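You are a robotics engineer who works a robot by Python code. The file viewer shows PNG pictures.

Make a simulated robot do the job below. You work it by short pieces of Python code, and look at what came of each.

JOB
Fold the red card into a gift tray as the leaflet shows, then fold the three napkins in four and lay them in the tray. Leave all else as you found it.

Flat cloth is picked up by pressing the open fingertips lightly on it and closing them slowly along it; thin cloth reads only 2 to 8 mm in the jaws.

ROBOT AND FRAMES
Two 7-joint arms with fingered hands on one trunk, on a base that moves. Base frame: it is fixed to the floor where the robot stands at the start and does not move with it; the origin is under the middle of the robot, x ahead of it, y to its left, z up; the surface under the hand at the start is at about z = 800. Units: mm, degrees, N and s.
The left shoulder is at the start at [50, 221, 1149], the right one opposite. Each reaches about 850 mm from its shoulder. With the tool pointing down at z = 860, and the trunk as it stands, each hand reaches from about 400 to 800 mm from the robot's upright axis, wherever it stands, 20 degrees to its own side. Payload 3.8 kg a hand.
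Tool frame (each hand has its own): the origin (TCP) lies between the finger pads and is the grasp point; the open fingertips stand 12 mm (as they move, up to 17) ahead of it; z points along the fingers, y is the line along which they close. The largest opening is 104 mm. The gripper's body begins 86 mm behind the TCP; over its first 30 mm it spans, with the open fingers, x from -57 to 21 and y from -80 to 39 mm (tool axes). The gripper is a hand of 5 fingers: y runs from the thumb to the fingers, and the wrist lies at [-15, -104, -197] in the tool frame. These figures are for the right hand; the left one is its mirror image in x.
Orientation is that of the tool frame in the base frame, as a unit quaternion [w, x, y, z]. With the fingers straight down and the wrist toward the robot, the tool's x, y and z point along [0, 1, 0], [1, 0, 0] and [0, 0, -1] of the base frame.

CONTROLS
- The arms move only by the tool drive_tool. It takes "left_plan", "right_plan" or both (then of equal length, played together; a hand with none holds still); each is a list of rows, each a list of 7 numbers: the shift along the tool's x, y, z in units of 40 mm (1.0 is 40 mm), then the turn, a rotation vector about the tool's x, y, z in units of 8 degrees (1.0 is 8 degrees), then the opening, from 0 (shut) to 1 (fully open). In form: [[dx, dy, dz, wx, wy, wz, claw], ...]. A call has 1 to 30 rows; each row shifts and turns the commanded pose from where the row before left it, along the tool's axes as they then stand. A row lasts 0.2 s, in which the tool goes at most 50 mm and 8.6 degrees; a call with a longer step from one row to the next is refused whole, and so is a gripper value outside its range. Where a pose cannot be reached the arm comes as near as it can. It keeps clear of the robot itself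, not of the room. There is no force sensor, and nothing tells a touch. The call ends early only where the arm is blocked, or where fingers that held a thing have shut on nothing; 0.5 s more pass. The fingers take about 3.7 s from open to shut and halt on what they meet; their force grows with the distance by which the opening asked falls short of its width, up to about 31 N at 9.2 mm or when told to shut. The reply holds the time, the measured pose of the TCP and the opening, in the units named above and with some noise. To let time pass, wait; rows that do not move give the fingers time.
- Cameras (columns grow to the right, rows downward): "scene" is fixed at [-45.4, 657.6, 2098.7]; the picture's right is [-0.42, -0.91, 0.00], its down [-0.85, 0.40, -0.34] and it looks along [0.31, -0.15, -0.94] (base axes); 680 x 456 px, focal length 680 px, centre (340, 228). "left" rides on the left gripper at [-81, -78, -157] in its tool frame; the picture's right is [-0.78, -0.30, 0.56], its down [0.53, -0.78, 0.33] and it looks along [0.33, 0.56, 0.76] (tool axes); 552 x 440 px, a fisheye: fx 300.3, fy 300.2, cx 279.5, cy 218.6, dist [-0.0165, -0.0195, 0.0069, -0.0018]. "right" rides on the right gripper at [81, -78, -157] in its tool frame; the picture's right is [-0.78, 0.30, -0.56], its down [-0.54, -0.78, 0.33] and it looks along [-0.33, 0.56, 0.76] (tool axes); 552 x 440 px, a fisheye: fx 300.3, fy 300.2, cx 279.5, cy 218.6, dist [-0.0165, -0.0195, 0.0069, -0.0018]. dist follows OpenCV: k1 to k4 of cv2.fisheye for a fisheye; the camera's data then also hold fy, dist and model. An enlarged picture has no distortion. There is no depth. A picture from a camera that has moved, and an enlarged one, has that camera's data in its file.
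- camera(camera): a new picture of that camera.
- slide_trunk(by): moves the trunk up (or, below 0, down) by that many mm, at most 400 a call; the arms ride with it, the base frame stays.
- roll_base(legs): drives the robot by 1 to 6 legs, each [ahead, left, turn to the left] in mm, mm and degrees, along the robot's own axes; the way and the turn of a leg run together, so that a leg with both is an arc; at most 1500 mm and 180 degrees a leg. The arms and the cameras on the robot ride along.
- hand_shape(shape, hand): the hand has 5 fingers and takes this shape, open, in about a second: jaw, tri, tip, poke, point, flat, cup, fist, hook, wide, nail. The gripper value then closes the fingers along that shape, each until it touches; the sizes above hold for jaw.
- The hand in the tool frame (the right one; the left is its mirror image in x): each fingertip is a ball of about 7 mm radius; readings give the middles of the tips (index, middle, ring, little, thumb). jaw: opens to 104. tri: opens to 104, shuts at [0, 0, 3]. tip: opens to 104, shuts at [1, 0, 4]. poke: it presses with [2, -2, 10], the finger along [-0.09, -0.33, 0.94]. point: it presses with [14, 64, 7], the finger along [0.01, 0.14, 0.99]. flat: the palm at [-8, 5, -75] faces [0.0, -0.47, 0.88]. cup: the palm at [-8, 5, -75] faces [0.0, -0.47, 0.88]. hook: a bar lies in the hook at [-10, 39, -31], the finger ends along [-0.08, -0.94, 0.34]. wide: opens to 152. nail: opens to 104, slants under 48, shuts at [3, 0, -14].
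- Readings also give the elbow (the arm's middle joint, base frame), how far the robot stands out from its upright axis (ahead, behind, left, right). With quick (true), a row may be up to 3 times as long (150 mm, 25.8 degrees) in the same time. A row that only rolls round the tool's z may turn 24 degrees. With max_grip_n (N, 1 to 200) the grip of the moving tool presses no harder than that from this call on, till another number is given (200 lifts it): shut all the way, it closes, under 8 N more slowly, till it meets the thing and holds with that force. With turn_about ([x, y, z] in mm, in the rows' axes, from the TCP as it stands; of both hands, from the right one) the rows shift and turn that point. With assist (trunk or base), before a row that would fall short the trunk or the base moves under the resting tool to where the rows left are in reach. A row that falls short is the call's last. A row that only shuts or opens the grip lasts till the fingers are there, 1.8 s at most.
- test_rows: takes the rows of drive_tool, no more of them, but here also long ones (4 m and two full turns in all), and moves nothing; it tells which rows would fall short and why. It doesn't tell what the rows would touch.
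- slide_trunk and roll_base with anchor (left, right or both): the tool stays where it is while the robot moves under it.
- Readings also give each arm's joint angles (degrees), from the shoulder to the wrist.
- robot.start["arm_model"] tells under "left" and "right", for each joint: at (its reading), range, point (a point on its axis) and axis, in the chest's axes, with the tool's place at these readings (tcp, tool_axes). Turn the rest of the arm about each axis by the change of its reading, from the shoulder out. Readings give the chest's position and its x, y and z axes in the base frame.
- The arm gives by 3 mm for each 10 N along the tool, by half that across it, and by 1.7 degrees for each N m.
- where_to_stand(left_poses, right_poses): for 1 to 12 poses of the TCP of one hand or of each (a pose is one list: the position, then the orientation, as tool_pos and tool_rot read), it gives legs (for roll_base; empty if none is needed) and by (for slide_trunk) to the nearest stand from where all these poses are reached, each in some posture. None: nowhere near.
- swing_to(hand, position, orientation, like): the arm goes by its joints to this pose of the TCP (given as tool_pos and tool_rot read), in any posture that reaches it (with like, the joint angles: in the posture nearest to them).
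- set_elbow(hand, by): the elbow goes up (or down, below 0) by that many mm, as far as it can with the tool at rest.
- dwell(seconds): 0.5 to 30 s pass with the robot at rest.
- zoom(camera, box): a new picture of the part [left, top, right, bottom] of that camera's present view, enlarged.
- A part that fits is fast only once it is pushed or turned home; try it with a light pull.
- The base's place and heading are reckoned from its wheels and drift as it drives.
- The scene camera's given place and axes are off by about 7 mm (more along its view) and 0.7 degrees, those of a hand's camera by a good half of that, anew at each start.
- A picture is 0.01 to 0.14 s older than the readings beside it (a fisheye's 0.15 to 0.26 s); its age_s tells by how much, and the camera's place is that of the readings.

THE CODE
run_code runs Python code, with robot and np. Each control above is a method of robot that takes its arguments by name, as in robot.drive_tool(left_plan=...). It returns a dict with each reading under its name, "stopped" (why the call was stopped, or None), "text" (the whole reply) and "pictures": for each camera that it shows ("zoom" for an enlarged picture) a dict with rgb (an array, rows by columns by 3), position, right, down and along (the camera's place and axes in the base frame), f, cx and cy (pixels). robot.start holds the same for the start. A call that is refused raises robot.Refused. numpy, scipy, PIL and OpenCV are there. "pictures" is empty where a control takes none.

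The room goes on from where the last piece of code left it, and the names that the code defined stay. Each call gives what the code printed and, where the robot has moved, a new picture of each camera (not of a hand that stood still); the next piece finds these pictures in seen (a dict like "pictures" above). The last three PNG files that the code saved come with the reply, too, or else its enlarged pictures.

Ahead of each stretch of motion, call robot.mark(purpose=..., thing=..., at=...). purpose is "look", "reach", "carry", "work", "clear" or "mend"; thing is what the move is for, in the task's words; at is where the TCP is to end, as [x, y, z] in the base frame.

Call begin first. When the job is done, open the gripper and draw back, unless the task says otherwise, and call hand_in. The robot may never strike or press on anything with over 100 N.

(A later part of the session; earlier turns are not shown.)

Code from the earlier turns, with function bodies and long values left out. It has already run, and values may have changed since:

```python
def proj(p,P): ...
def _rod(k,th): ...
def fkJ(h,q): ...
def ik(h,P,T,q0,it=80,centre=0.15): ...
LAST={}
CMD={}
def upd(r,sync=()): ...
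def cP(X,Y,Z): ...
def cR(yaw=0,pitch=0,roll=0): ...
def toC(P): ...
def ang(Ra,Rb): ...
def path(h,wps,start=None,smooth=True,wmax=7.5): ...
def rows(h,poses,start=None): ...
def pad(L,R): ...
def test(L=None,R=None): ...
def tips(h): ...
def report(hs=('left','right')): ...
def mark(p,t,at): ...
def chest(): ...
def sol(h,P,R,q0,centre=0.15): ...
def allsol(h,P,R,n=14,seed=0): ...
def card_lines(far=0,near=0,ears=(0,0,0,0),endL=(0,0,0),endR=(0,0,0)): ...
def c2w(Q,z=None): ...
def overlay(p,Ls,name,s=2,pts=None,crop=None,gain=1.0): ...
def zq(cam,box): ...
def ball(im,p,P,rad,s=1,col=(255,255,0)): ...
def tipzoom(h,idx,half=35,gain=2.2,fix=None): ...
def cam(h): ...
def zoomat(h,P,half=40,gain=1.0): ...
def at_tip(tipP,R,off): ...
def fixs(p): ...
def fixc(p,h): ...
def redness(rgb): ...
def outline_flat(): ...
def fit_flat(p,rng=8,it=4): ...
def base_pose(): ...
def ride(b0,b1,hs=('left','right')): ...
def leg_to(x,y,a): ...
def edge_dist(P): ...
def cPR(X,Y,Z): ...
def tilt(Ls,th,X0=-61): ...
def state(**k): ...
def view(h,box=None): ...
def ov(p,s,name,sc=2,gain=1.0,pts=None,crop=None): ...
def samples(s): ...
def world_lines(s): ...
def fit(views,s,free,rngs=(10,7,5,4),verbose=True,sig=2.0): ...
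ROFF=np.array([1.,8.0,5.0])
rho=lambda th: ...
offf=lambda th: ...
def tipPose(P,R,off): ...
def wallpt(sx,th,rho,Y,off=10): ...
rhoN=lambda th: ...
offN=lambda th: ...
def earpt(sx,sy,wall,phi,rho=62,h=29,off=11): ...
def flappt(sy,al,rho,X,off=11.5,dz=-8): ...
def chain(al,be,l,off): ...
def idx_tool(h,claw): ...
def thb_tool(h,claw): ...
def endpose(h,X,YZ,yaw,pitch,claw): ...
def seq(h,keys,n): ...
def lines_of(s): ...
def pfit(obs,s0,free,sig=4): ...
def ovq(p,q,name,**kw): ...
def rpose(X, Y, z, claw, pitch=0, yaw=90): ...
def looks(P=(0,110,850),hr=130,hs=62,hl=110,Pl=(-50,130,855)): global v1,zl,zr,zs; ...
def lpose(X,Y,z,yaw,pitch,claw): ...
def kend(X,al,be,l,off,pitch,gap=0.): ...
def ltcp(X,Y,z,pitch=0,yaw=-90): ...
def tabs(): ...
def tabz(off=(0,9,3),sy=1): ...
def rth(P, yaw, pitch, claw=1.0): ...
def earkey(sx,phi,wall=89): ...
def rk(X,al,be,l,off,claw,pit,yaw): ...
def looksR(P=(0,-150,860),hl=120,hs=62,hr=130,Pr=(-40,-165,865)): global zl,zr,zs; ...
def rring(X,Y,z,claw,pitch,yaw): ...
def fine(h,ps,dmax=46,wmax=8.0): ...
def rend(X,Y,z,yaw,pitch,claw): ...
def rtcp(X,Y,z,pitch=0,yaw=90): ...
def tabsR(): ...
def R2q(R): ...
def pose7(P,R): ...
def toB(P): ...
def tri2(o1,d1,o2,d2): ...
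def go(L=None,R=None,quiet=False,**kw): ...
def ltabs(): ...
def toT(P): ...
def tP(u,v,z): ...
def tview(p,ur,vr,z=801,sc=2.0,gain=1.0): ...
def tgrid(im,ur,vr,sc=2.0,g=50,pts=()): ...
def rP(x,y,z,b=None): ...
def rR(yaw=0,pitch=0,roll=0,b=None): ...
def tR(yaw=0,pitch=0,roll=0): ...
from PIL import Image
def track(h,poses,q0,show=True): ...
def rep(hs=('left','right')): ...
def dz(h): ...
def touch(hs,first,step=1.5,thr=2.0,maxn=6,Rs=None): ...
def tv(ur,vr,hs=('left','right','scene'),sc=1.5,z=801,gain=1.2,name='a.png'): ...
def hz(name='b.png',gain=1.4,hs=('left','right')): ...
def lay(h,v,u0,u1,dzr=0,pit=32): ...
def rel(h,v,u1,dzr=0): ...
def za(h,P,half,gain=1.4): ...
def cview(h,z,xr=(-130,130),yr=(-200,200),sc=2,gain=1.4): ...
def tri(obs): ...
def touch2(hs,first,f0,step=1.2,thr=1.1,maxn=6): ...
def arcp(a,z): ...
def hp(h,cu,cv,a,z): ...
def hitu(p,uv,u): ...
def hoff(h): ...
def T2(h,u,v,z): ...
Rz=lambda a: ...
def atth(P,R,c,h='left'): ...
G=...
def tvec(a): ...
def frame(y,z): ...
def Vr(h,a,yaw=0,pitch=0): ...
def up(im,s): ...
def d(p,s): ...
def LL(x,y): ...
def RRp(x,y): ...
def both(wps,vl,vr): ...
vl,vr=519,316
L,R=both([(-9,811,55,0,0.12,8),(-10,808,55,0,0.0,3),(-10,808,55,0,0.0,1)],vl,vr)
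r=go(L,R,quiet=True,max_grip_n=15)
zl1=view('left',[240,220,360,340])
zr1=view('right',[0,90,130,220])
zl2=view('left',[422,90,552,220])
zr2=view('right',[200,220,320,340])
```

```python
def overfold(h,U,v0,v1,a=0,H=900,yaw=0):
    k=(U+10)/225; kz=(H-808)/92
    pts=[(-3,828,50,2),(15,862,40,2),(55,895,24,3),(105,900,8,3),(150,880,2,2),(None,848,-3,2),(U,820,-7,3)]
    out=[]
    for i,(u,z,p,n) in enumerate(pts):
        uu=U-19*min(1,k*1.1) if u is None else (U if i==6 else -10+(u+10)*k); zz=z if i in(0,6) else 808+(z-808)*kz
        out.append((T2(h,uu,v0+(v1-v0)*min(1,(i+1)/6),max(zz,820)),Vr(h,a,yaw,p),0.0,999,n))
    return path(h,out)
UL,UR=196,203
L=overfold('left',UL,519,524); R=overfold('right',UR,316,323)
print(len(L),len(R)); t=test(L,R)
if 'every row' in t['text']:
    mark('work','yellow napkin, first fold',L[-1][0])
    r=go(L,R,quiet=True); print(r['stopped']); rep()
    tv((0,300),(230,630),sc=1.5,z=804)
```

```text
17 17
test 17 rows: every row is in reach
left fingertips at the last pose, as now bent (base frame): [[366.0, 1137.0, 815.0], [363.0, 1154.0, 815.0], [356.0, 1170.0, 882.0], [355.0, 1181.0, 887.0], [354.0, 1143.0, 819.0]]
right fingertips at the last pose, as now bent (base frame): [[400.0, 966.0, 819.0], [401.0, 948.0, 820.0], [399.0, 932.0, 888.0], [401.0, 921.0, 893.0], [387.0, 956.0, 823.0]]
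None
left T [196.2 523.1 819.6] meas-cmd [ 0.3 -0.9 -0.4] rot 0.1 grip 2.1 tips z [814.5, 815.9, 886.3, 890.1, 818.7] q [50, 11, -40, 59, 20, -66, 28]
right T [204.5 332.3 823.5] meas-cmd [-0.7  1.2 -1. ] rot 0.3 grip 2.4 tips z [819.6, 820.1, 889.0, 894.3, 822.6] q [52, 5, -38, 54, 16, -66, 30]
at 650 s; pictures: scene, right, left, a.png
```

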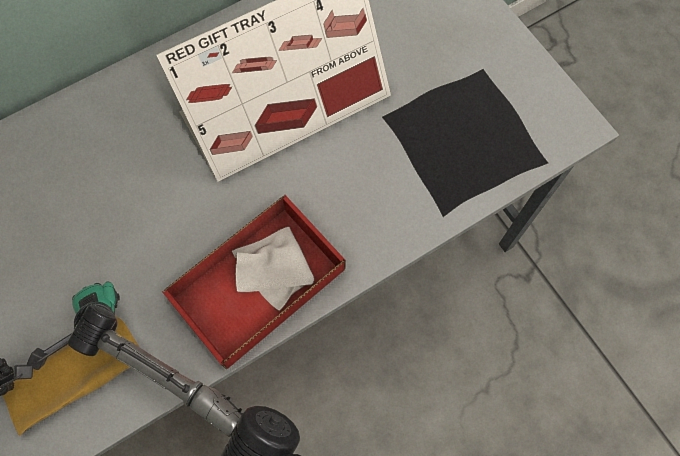

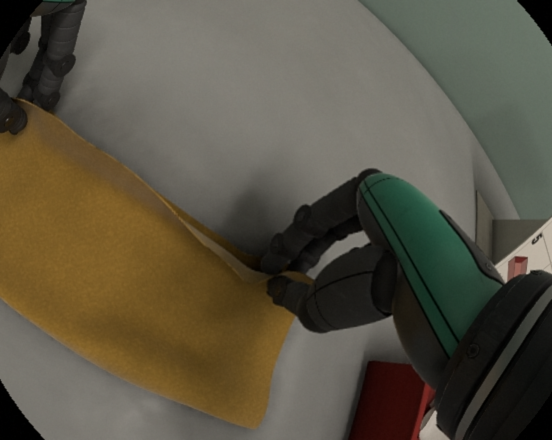

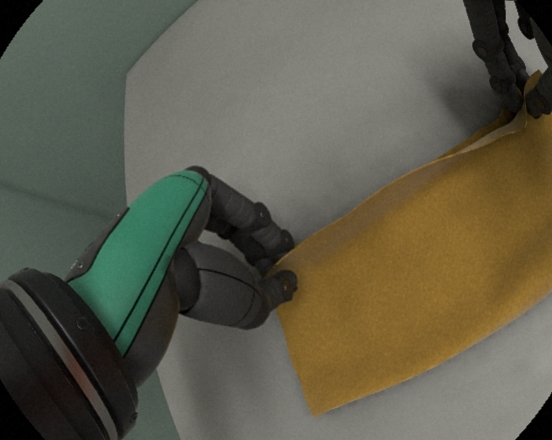

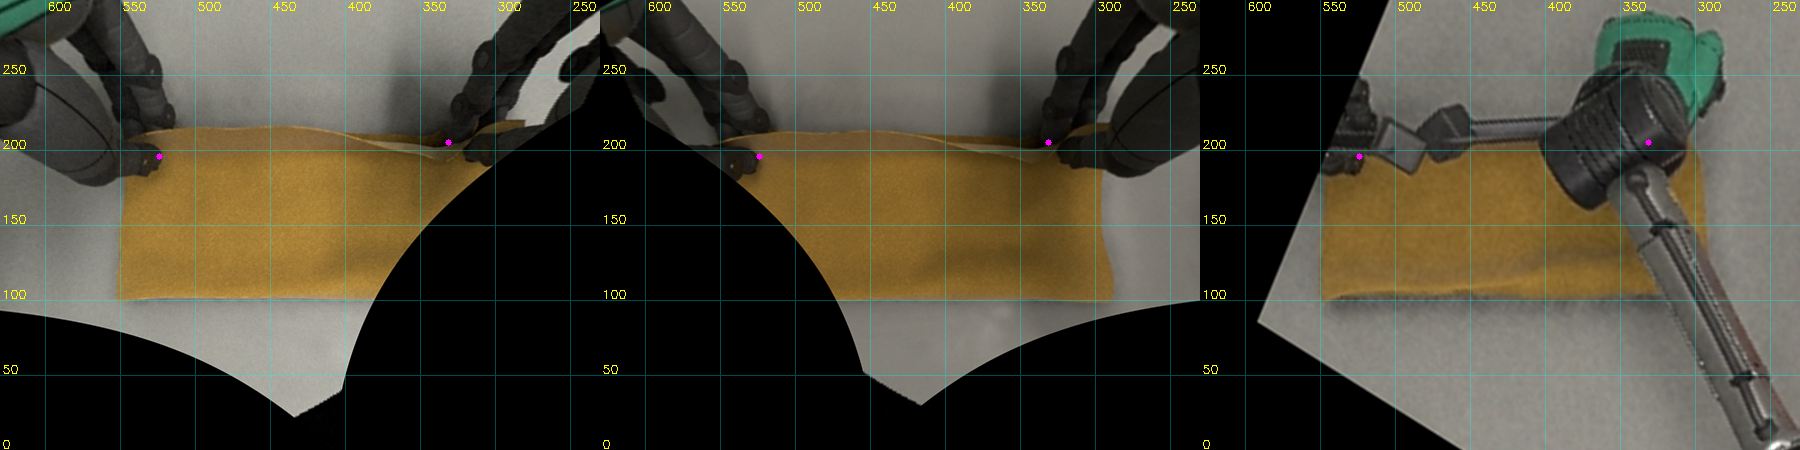

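```python
def release(h,U,v,a=0,yaw=0,c=0.3):
    return path(h,[(T2(h,U+4,v,820),Vr(h,a,yaw,-7),0.1,999,2),(T2(h,U+13,v,822),Vr(h,a,yaw,-7),c*0.75,999,3),(T2(h,U+19,v,834),Vr(h,a,yaw,-5),c,999,2),(T2(h,U+15,v,875),Vr(h,a,yaw,3),c+0.1,999,2)])
L=release('left',UL,524); R=release('right',UR,323)
mark('clear','yellow napkin',L[-1][0])
r=go(L,R,quiet=True); print(r['stopped']); rep()
tv((50,300),(260,590),hs=('left','right'),sc=2.5,z=804)
```

```text
None
left T [211.6 523.1 873.5] meas-cmd [ 0.7 -0.8 -1.5] rot 0.4 grip 40.6 tips z [870.8, 871.4, 929.1, 934.0, 869.6] q [48, 15, -39, 71, 16, -66, 32]
right T [219.4 331.4 878.8] meas-cmd [-0.6  0.3 -0.7] rot 0.1 grip 38.8 tips z [876.3, 876.7, 932.6, 940.1, 873.6] q [49, 9, -38, 67, 11, -66, 34]
at 652 s; pictures: scene, right, left, a.png
```

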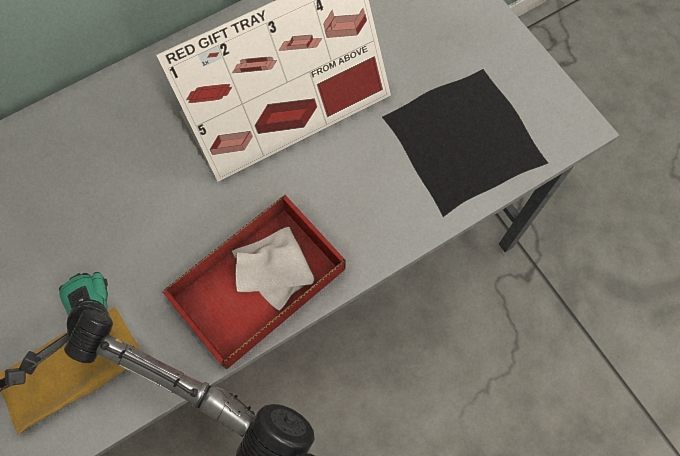

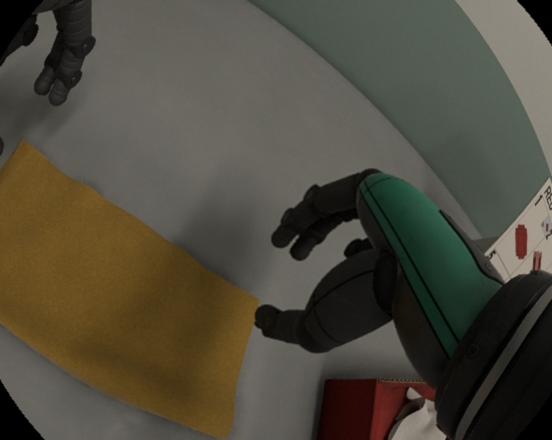

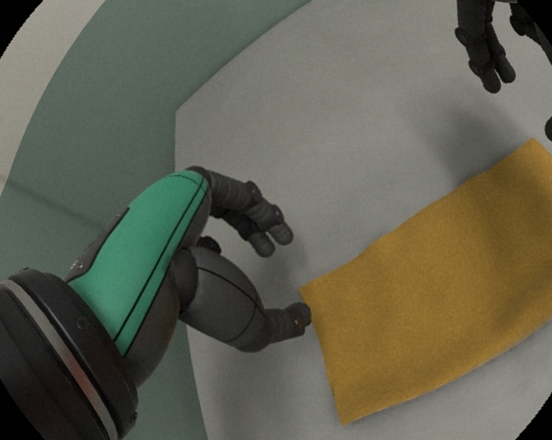

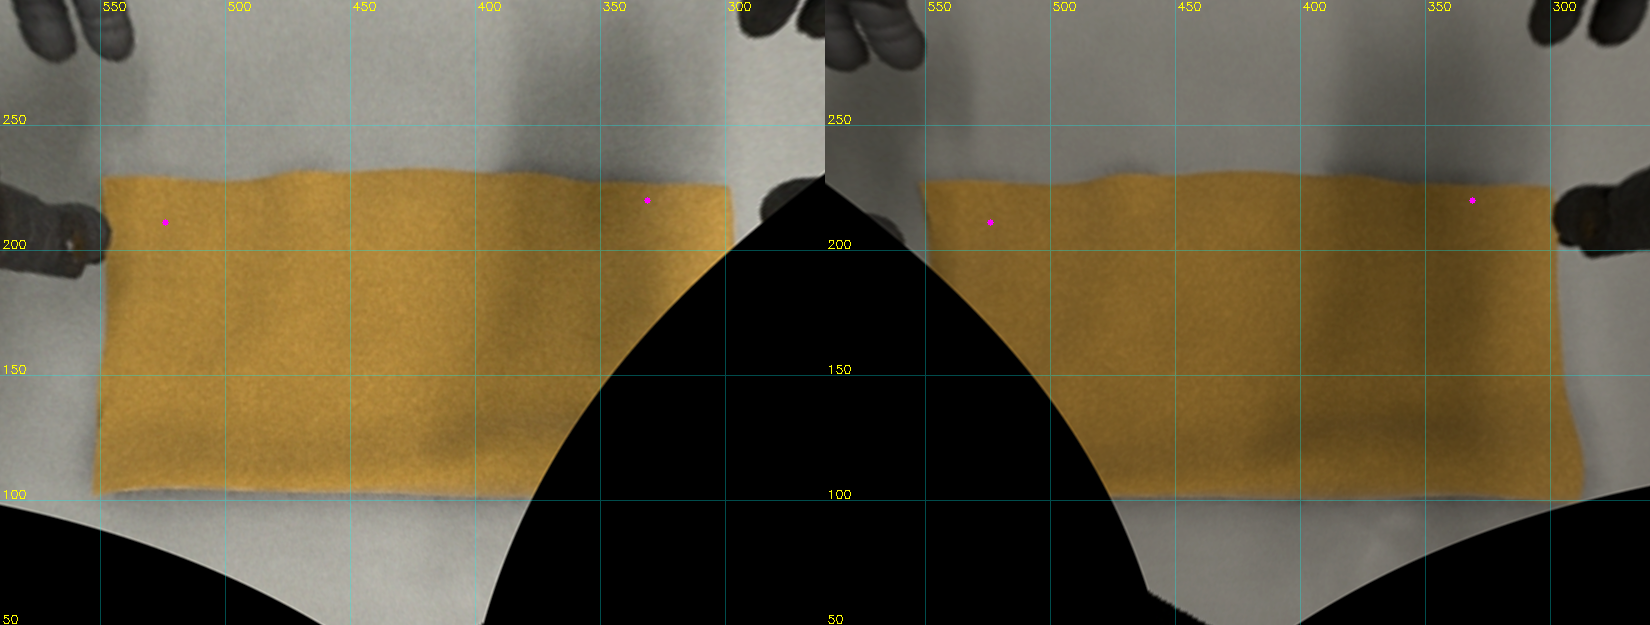

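```python
R0=tR(-55,0.3)
L=path('left',[(tP(190,480,872),tR(-22,2),0.55,30,4),(tP(167,428,838),tR(-52,0.3),0.7,30,4),(tP(165,424,820),R0,0.7,15,2),(tP(165,424,809),R0,0.7,5,2),(tP(165,424,809),R0,0.7,5,1)])
R=path('right',[(T2('right',150,270,900),Vr('right',10,0,15),0.45,40,3),(T2('right',30,275,900),Vr('right',20,0,38),0.5,40,4),(T2('right',-55,300,865),Vr('right',24,0,52),0.5,30,4)])
t=test(L,R)
Lf=path('left',[(tP(140,420,809),tR(15,0.3),0.7,999,14),(tP(118,417,809),tR(35,0.3),0.7,999,5),(tP(97,415,809),tR(35,0.3),0.7,999,3)],start=L[-1])
q=np.array(LAST['left_joint angles'])
for P,Rm,c in (L+Lf)[::4]+[Lf[-1]]:
    q,e,m,el=sol('left',P,Rm,q); print(np.round(q).astype(int),round(e,1),toT(el))
if 'every row' in t['text']:
    mark('reach','yellow napkin',L[-1][0])
    r=go(L,R,quiet=True); print(r['stopped']); rep()
```

```text
test 15 rows: every row is in reach
left fingertips at the last pose, as now bent (base frame): [[355.0, 1015.0, 804.0], [368.0, 1028.0, 804.0], [356.0, 1064.0, 863.0], [362.0, 1073.0, 869.0], [323.0, 1062.0, 805.0]]
right fingertips at the last pose, as now bent (base frame): [[158.0, 910.0, 891.0], [166.0, 894.0, 886.0], [113.0, 848.0, 888.0], [113.0, 834.0, 888.0], [127.0, 897.0, 845.0]]
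[ 51  19 -47  72  24 -63  32] 0.0 [-190.6  703.2 1045.4]
[ 54  21 -53  71  43 -56  10] 0.0 [-183.2  710.  1058.3]
[ 58  16 -58  60  64 -53 -23] 0.0 [-169.8  684.4 1066.5]
[ 57  13 -59  54  68 -50 -30] 0.0 [-169.8  671.4 1062.2]
[ 56  16 -61  59  58 -47 -12] 0.0 [-175.2  681.7 1057.6]
[ 54  17 -63  68  36 -51  23] 0.0 [-183.6  687.  1048. ]
[ 52  14 -65  72  20 -62  51] 0.0 [-187.1  675.  1040. ]
[ 52  10 -67  70  12 -74  73] 0.0 [-184.2  651.3 1038.7]
[ 53   6 -68  68   9 -85  88] 0.0 [-181.6  630.  1040.2]
[ 52   7 -70  73   9 -91  94] 0.0 [-186.7  635.1 1034.3]
[ 52   7 -71  73  10 -91  94] 0.0 [-184.8  636.2 1036.6]
None
left T [165.8 422.4 811.8] meas-cmd [ 1.1 -1.5  2.8] rot 0.3 grip 70.7 tips z [807.9, 808.3, 867.8, 872.8, 808.1] q [51, 8, -44, 53, 56, -56, -35]
right T [-53.7 308.8 868.5] meas-cmd [-0.8  0.7 -1. ] rot 0.4 grip 50.8 tips z [894.4, 890.2, 887.0, 887.1, 840.8] q [-35, 8, -9, 119, -30, 13, 44]
at 656 s; pictures: scene, right, left
```

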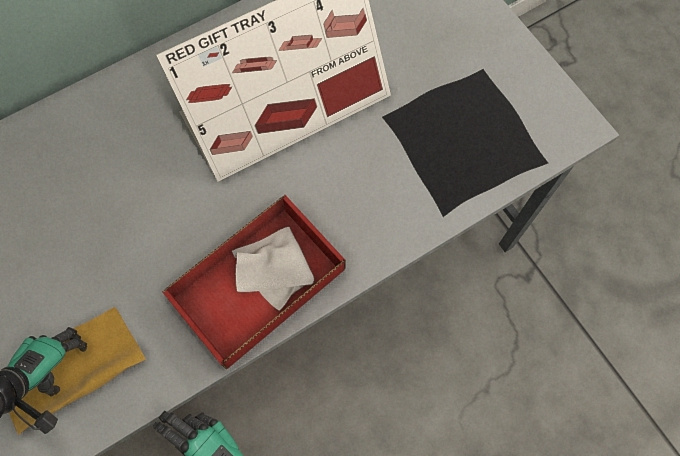

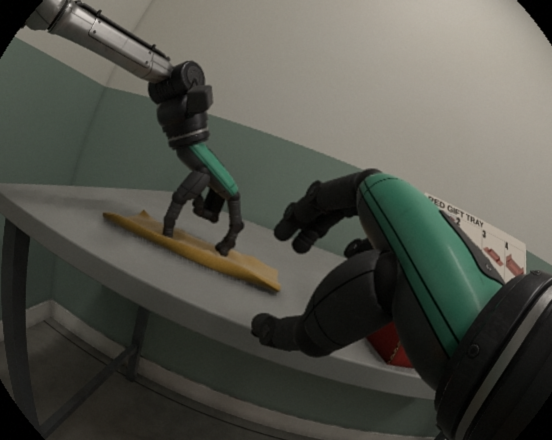

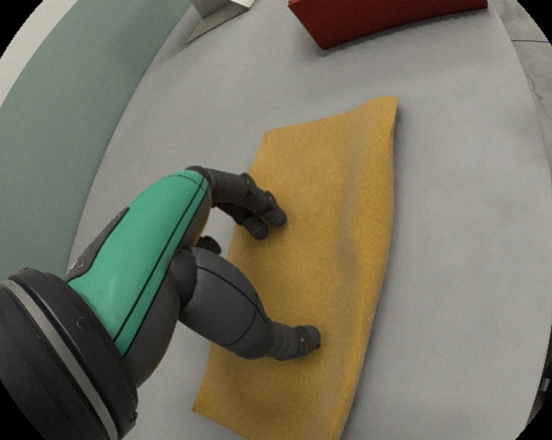

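```python
Lf=path('left',[(tP(142,420,808.5),tR(12,0.3),0.7,999,13),(tP(118,417,808.5),tR(35,0.3),0.7,999,5),(tP(99,415,808.5),tR(35,0.3),0.7,999,3)])
mark('work','yellow napkin, turn it for the second fold',Lf[-1][0])
r=go(Lf,quiet=True); print(r['stopped']); rep(('left',))
tv((-60,260),(300,530),sc=2.2,z=804)
```

```text
None
left T [100.6 413.8 812.2] meas-cmd [ 1.8 -1.   3.7] rot 0.3 grip 46.9 tips z [807.9, 809.3, 868.4, 875.8, 808.8] q [40, 0, -52, 72, -9, -91, 81]
at 661 s; pictures: scene, left, a.png
```

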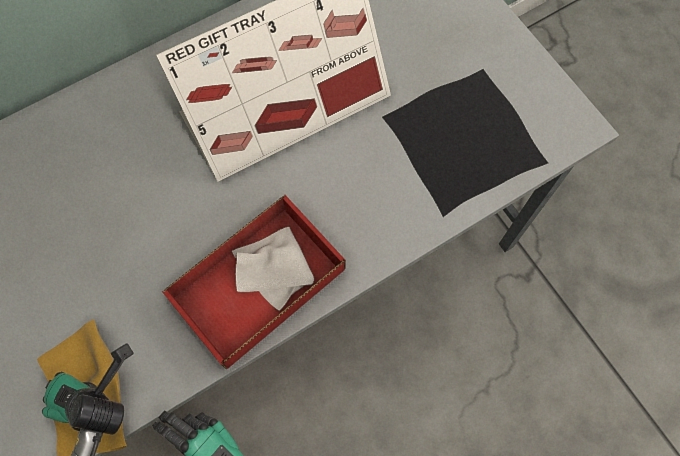

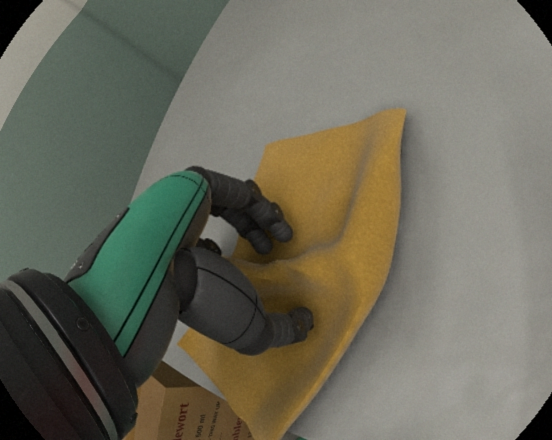

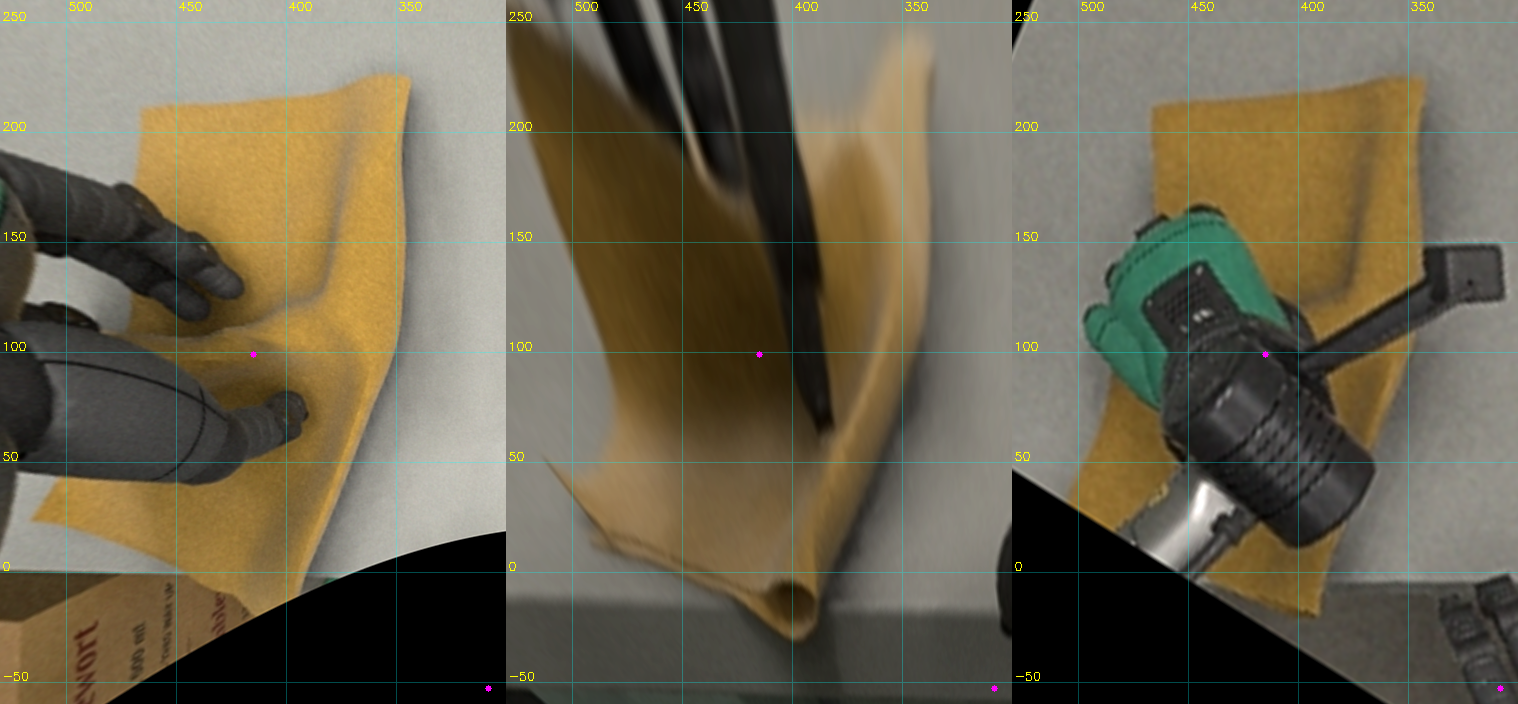

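```python
print(LAST['left_fingertips']); print(r['text'][:900])
Lf=path('left',[(tP(99,415,811.5),tR(35,0.3),0.72,999,3),(tP(99,415,813),tR(35,0.3),0.76,999,4)])
r=go(Lf,quiet=True); print(r['stopped']); rep(('left',))
tv((-60,260),(300,530),hs=('left','scene'),sc=2.2,z=804)
```

```text
[[-9.3, 28.3, 4.5], [8.0, 29.6, 3.0], [24.5, -7.1, -56.3], [37.4, -7.9, -63.7], [-0.5, -31.6, 3.2]]
time_s: 660.6
left_tool_pos: [279.6, 1022.9, 812.2]
left_tool_rot: [0.002, 0.399, 0.917, 0.002]
left_grip_width: 46.9
left_shape: tri
left_fingertips: [[-9.3, 28.3, 4.5], [8.0, 29.6, 3.0], [24.5, -7.1, -56.3], [37.4, -7.9, -63.7], [-0.5, -31.6, 3.2]]
left_joint angles: [40.5, -0.2, -51.9, 72.2, -9.0, -90.8, 81.1]
left_elbow: [-67.0, 1164.9, 999.9]
right_tool_pos: [141.9, 896.9, 868.6]
right_tool_rot: [0.14, 0.509, 0.722, 0.447]
right_grip_width: 50.8
right_shape: tri
right_fingertips: [[8.7, 32.6, 3.6], [-8.4, 33.0, 3.9], [-25.7, -6.9, -54.2], [-37.4, -8.4, -61.8], [-0.1, -33.1, 2.9]]
right_joint angles: [-34.8, 7.7, -9.0, 119.5, -29.6, 13.1, 44.0]
right_elbow: [-342.1, 666.2, 978.9]
left joints allow a turn about the tool's z of: [150.0, -40.0]
trunk travel left (down, up): [-297.0, 159.0]
robot x, y, heading: [-254.6, 937.0, 8.8]
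stands out: [600.0, 380.0, 350.0, 360.0]
chest position:
None
left T [ 99.2 414.4 813. ] meas-cmd [ 0.3 -0.6 -0. ] rot 0.3 grip 79.4 tips z [808.8, 808.9, 869.2, 875.3, 810.1] q [40, 0, -52, 73, -9, -92, 81]
at 663 s; pictures: scene, left, a.png
```

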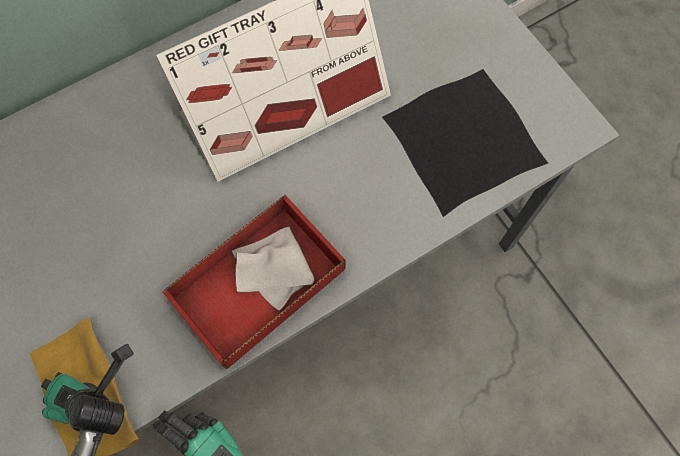

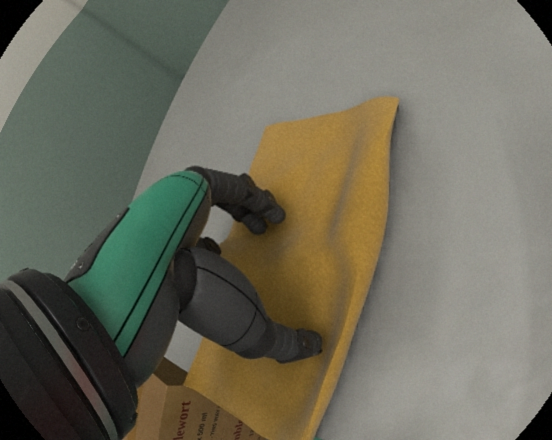

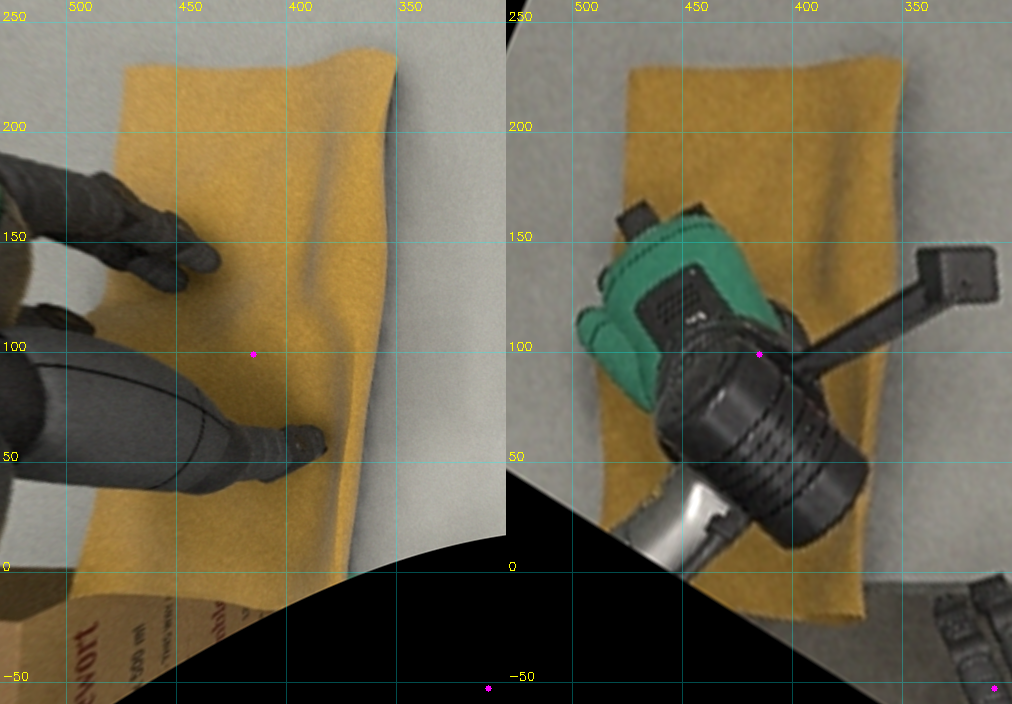

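```python
Lf=path('left',[(tP(98,415,811.8),tR(35.5,0.3),0.78,999,1),(tP(89,415,811.8),tR(40,0.3),0.79,999,4)])
mark('work','yellow napkin, turn it for the second fold',Lf[-1][0])
r=go(Lf,quiet=True); print(r['stopped']); rep(('left',))
tv((-60,260),(300,530),hs=('left','scene'),sc=2.2,z=804)
# the scoop and fold with both hands, followed by my own IK
for h,v in (('left',465),('right',378)):
    q=np.array(LAST[h+'_joint angles'])
    P0=path(h,[(T2(h,-55,v,810),Vr(h,24,0,55),0.5,30),(T2(h,9,v,791),Vr(h,24,0,55),0.5,30),(T2(h,-10,v,808),Vr(h,24,0,55),0,30)])
    st=CMD[h]; CMD[h]=(P0[-1][0],P0[-1][1]); P1=overfold(h,200,v,v,a=24); CMD[h]=st
    for P,Rm,c in P0[::2]+P1[::2]:
        q,e,m,el=sol(h,P,Rm,q); print(h,toT(P),np.round(q).astype(int),round(e,1))
```

```text
None
left T [ 89.8 414.4 812. ] meas-cmd [ 0.9 -0.5  0.2] rot 0.2 grip 81.9 tips z [808.3, 808.8, 868.0, 874.1, 808.7] q [39, -1, -52, 73, -11, -95, 85]
left [ 52.5 422.6 811.8] [ 27   3 -49  88 -22 -93  82] 0.0
left [ -1.1 435.3 811.7] [  7   8 -46 106 -38 -80  77] 0.0
left [-33.3 445.1 811.5] [ -4  18 -47 114 -49 -64  83] 0.0
left [-49.5 452.9 811.2] [ -9  26 -48 115 -64 -51  97] 0.0
left [-54.9 459.3 810.7] [ -7  35 -52 111 -83 -46 119] 0.0
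left [-55. 465. 810.] [ 10  45 -72 103 -96 -56 141] 0.0
left [ -7.5 465.6 795.8] [ 18  41 -75  95 -93 -54 145] 0.0
left [-10. 465. 808.] [ 17  42 -74  98 -92 -53 143] 0.0
left [ -7.7 465.  816.5] [ 15  43 -69 102 -89 -49 139] 0.0
left [  3.6 465.  844.8] [  3  41 -50 111 -74 -33 120] 0.0
left [ 24.3 465.  875.9] [  6  41 -44 118 -34 -33  88] 0.0
left [ 50.7 465.  895. ] [ 19  42 -46 118  -4 -43  74] 0.0
left [ 80.3 465.  899.3] [ 31  40 -48 112  17 -50  65] 0.0
left [117.6 465.  893.1] [ 41  35 -51  99  32 -53  58] 0.0
left [162.9 465.  863.9] [ 48  28 -53  81  41 -51  49] 0.0
left [190.4 465.  836.6] [ 53  22 -56  65  48 -48  42] 0.0
left [200. 465. 820.] [ 56  18 -57  56  53 -47  37] 0.0
right [-55.5 335.8 852.4] [-33   7 -13 115 -16  15  28] 0.0
right [-54.2 376.5 824.5] [-28   5 -20 106   2  20   6] 0.0
right [-36.1 388.2 805.8] [-21   8 -25  98  18  24  -7] 0.0
right [ 11.  386.  795.5] [-11  11 -28  91  30  24 -12] 0.0
right [ -5.7 386.  821. ] [-16  12 -28 101  40  18 -24] 0.0
right [  5.6 386.  849.3] [-20   0 -18 110  37  -3 -28] 0.0
right [ 26.3 386.  880.4] [-13   4 -21 117  -6 -25  24] 0.0
right [ 52.7 386.  899.5] [  4  17 -29 117  -3 -45  43] 0.0
right [ 82.3 386.  903.8] [ 20  21 -34 110  11 -57  49] 0.0
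right [119.6 386.  897.6] [ 33  23 -40  98  23 -60  51] 0.0
right [164.9 386.  868.4] [ 45  20 -46  80  33 -55  48] 0.0
right [192.4 386.  841.1] [ 52  16 -52  64  42 -50  44] 0.0
right [202.  386.  824.5] [ 56  14 -56  54  48 -48  41] 0.0
at 665 s; pictures: scene, left, a.png
```

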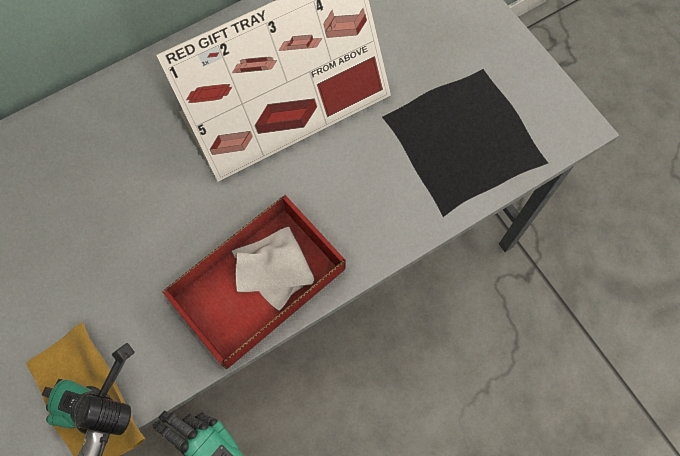

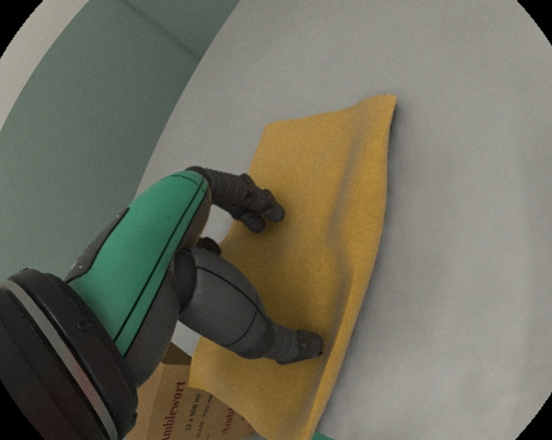

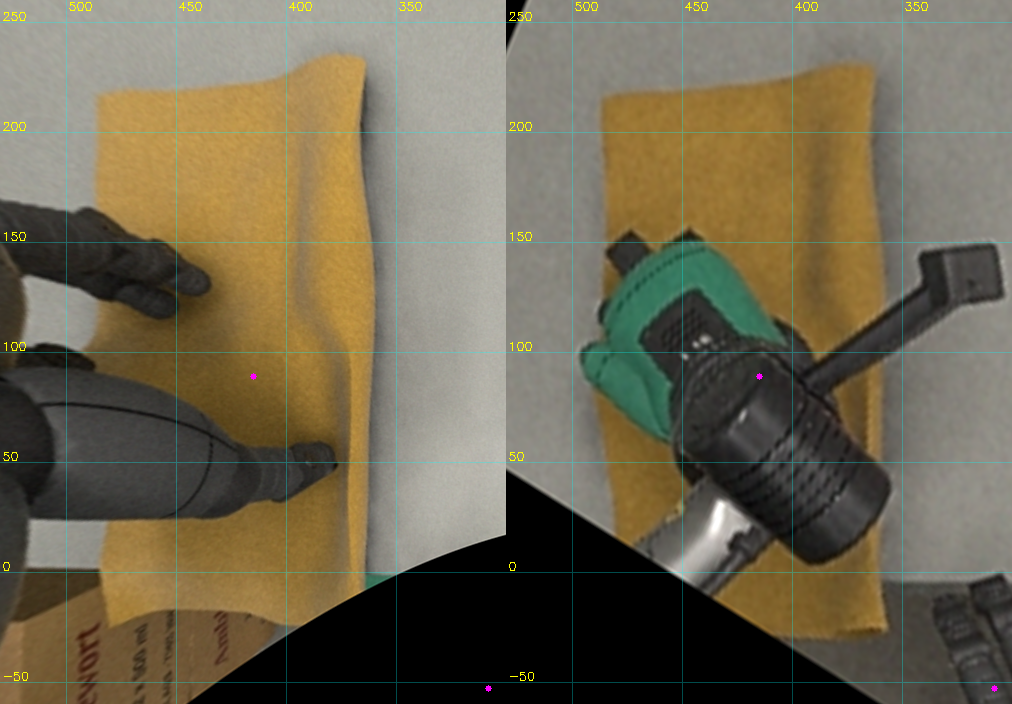

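```python
vl,vr=464,380; a=24
L=path('left',[(tP(88,416,826),tR(39,1),0.78,999,2),(tP(55,445,868),Vr('left',8,22,18),0.65,999,4),(T2('left',-10,468,872),Vr('left',18,6,40),0.55,999,4),(T2('left',-52,vl,842),Vr('left',a,0,53),0.5,999,3),(T2('left',-55,vl,812),Vr('left',a,0,55),0.5,999,2)])
R=path('right',[(None,None,0.5,999,6),(T2('right',-58,345,845),Vr('right',a,0,54),0.5,999,4),(T2('right',-55,vr,812),Vr('right',a,0,55),0.5,999,5)])
def camgap(L,R):
    L,R,n=pad(L,R)
    return [int(np.linalg.norm(P+A@np.array([-81,-78,-157])-(Q-ROFF+B@np.array([81,-78,-157])))) for (P,A,c),(Q,B,c2) in zip(L,R)]
print(len(L),len(R),camgap(L,R)); t=test(L,R)
if 'every row' in t['text']:
    mark('reach','yellow napkin, near corners',L[-1][0])
    r=go(L,R,quiet=True); print(r['stopped']); rep()
    pl=view('left'); pr=view('right')
    zl1=view('left',[250,170,450,370]); zr1=view('right',[110,170,310,370])
    Image.fromarray(np.hstack([up(G(zl1,1.5),1.5),up(G(zr1,1.8),1.5)])).save('b.png')
    tv((-60,260),(300,530),hs=('scene',),sc=2.2,z=804)
```

```text
16 15 [327, 326, 303, 277, 251, 224, 200, 177, 154, 135, 118, 100, 82, 74, 66, 63]
test 16 rows: every row is in reach
left fingertips at the last pose, as now bent (base frame): [[148.0, 1044.0, 850.0], [152.0, 1061.0, 847.0], [75.0, 1089.0, 829.0], [72.0, 1101.0, 828.0], [93.0, 1045.0, 769.0]]
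right fingertips at the last pose, as now bent (base frame): [[148.0, 989.0, 843.0], [157.0, 974.0, 839.0], [101.0, 927.0, 833.0], [101.0, 913.0, 833.0], [114.0, 976.0, 787.0]]
None
left T [-54.8 463.2 811.9] meas-cmd [ 0.3 -0.8 -0.1] rot 0.2 grip 52.8 tips z [838.9, 834.9, 829.0, 829.3, 782.6] q [14, 45, -77, 104, -93, -58, 140]
right T [-53.  389.9 815.9] meas-cmd [-0.3  1.8 -0.6] rot 0.3 grip 50.8 tips z [842.8, 839.0, 832.5, 832.5, 787.2] q [-22, 13, -29, 102, 32, 25, -19]
at 670 s; pictures: scene, right, left, b.png, a.png
```

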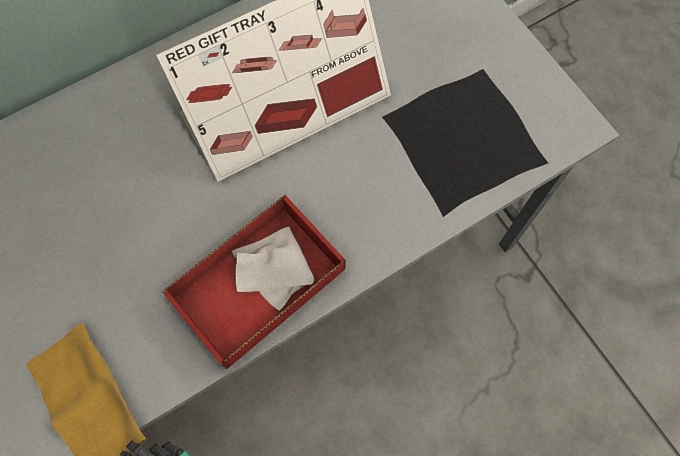

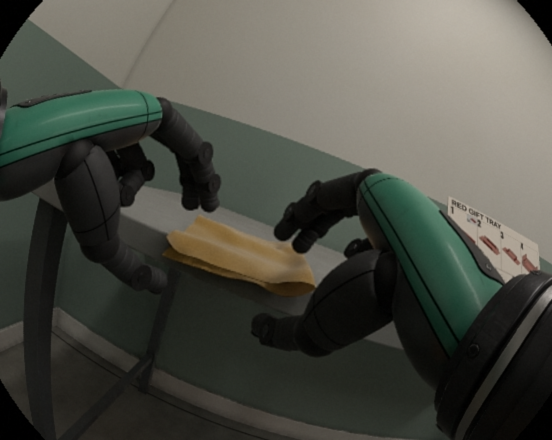

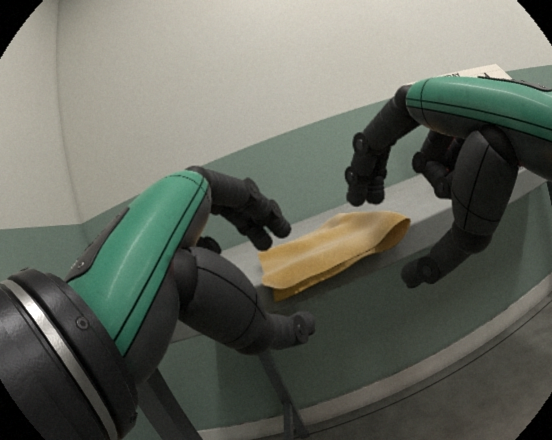

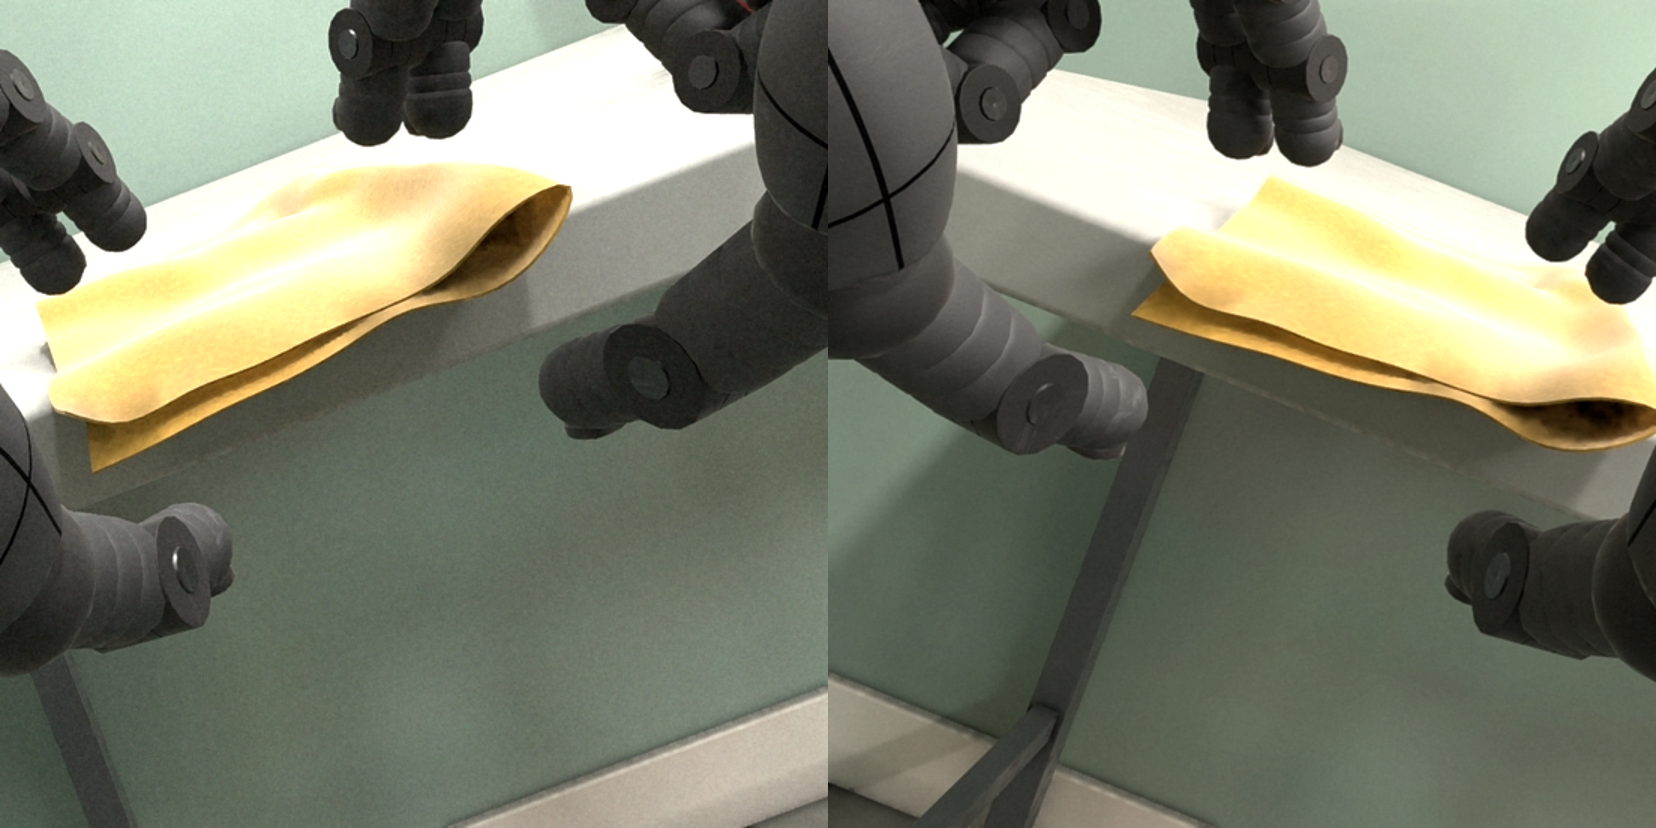

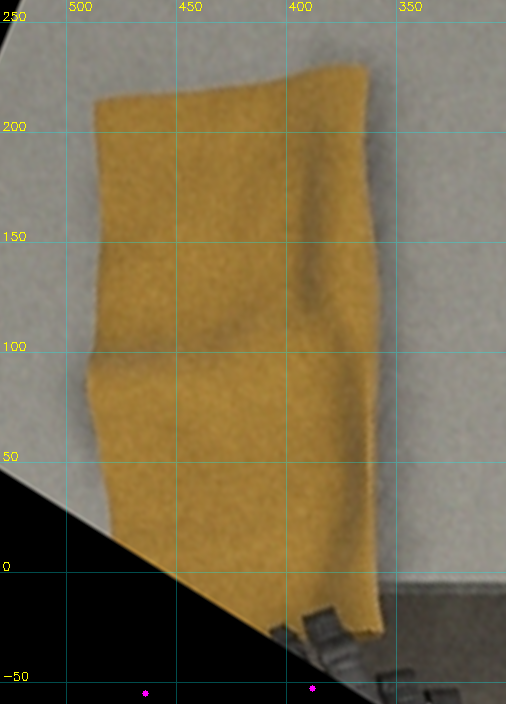

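```python
vl,vr=458,379
L,R=both([(-30,794,55,a,0.5,3),(8,793,55,a,0.5,3),(6.5,800,55,a,0.5,2),(2,807,55,a,0.5,2),(-3,817,55,a,0.5,2),(-3,822,55,a,0.46,2)],vl,vr)
t=test(L,R)
if 'every row' in t['text']:
    mark('reach','yellow napkin, near corners',L[-1][0])
    r=go(L,R,quiet=True); print(r['stopped']); rep()
    zl1=view('left',[250,170,450,370]); zr1=view('right',[110,170,310,370])
    Image.fromarray(np.hstack([up(G(zl1,1.3),1.5),up(G(zr1,1.6),1.5)])).save('b.png')
```

```text
test 14 rows: every row is in reach
left fingertips at the last pose, as now bent (base frame): [[192.0, 1044.0, 848.0], [195.0, 1061.0, 844.0], [129.0, 1091.0, 838.0], [125.0, 1104.0, 838.0], [155.0, 1047.0, 791.0]]
right fingertips at the last pose, as now bent (base frame): [[200.0, 996.0, 853.0], [208.0, 980.0, 849.0], [153.0, 933.0, 843.0], [153.0, 919.0, 843.0], [166.0, 982.0, 797.0]]
None
left T [ -2.1 456.9 821.2] meas-cmd [ 1.1 -1.  -0.8] rot 0.2 grip 47.6 tips z [846.5, 842.9, 838.4, 838.7, 793.4] q [18, 42, -73, 100, -90, -52, 140]
right T [ -1.3 388.3 825.6] meas-cmd [-0.5  1.2 -0.9] rot 0.3 grip 47.2 tips z [850.4, 846.8, 842.3, 842.3, 798.1] q [-15, 11, -27, 99, 32, 20, -17]
at 673 s; pictures: scene, right, left, b.png
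```

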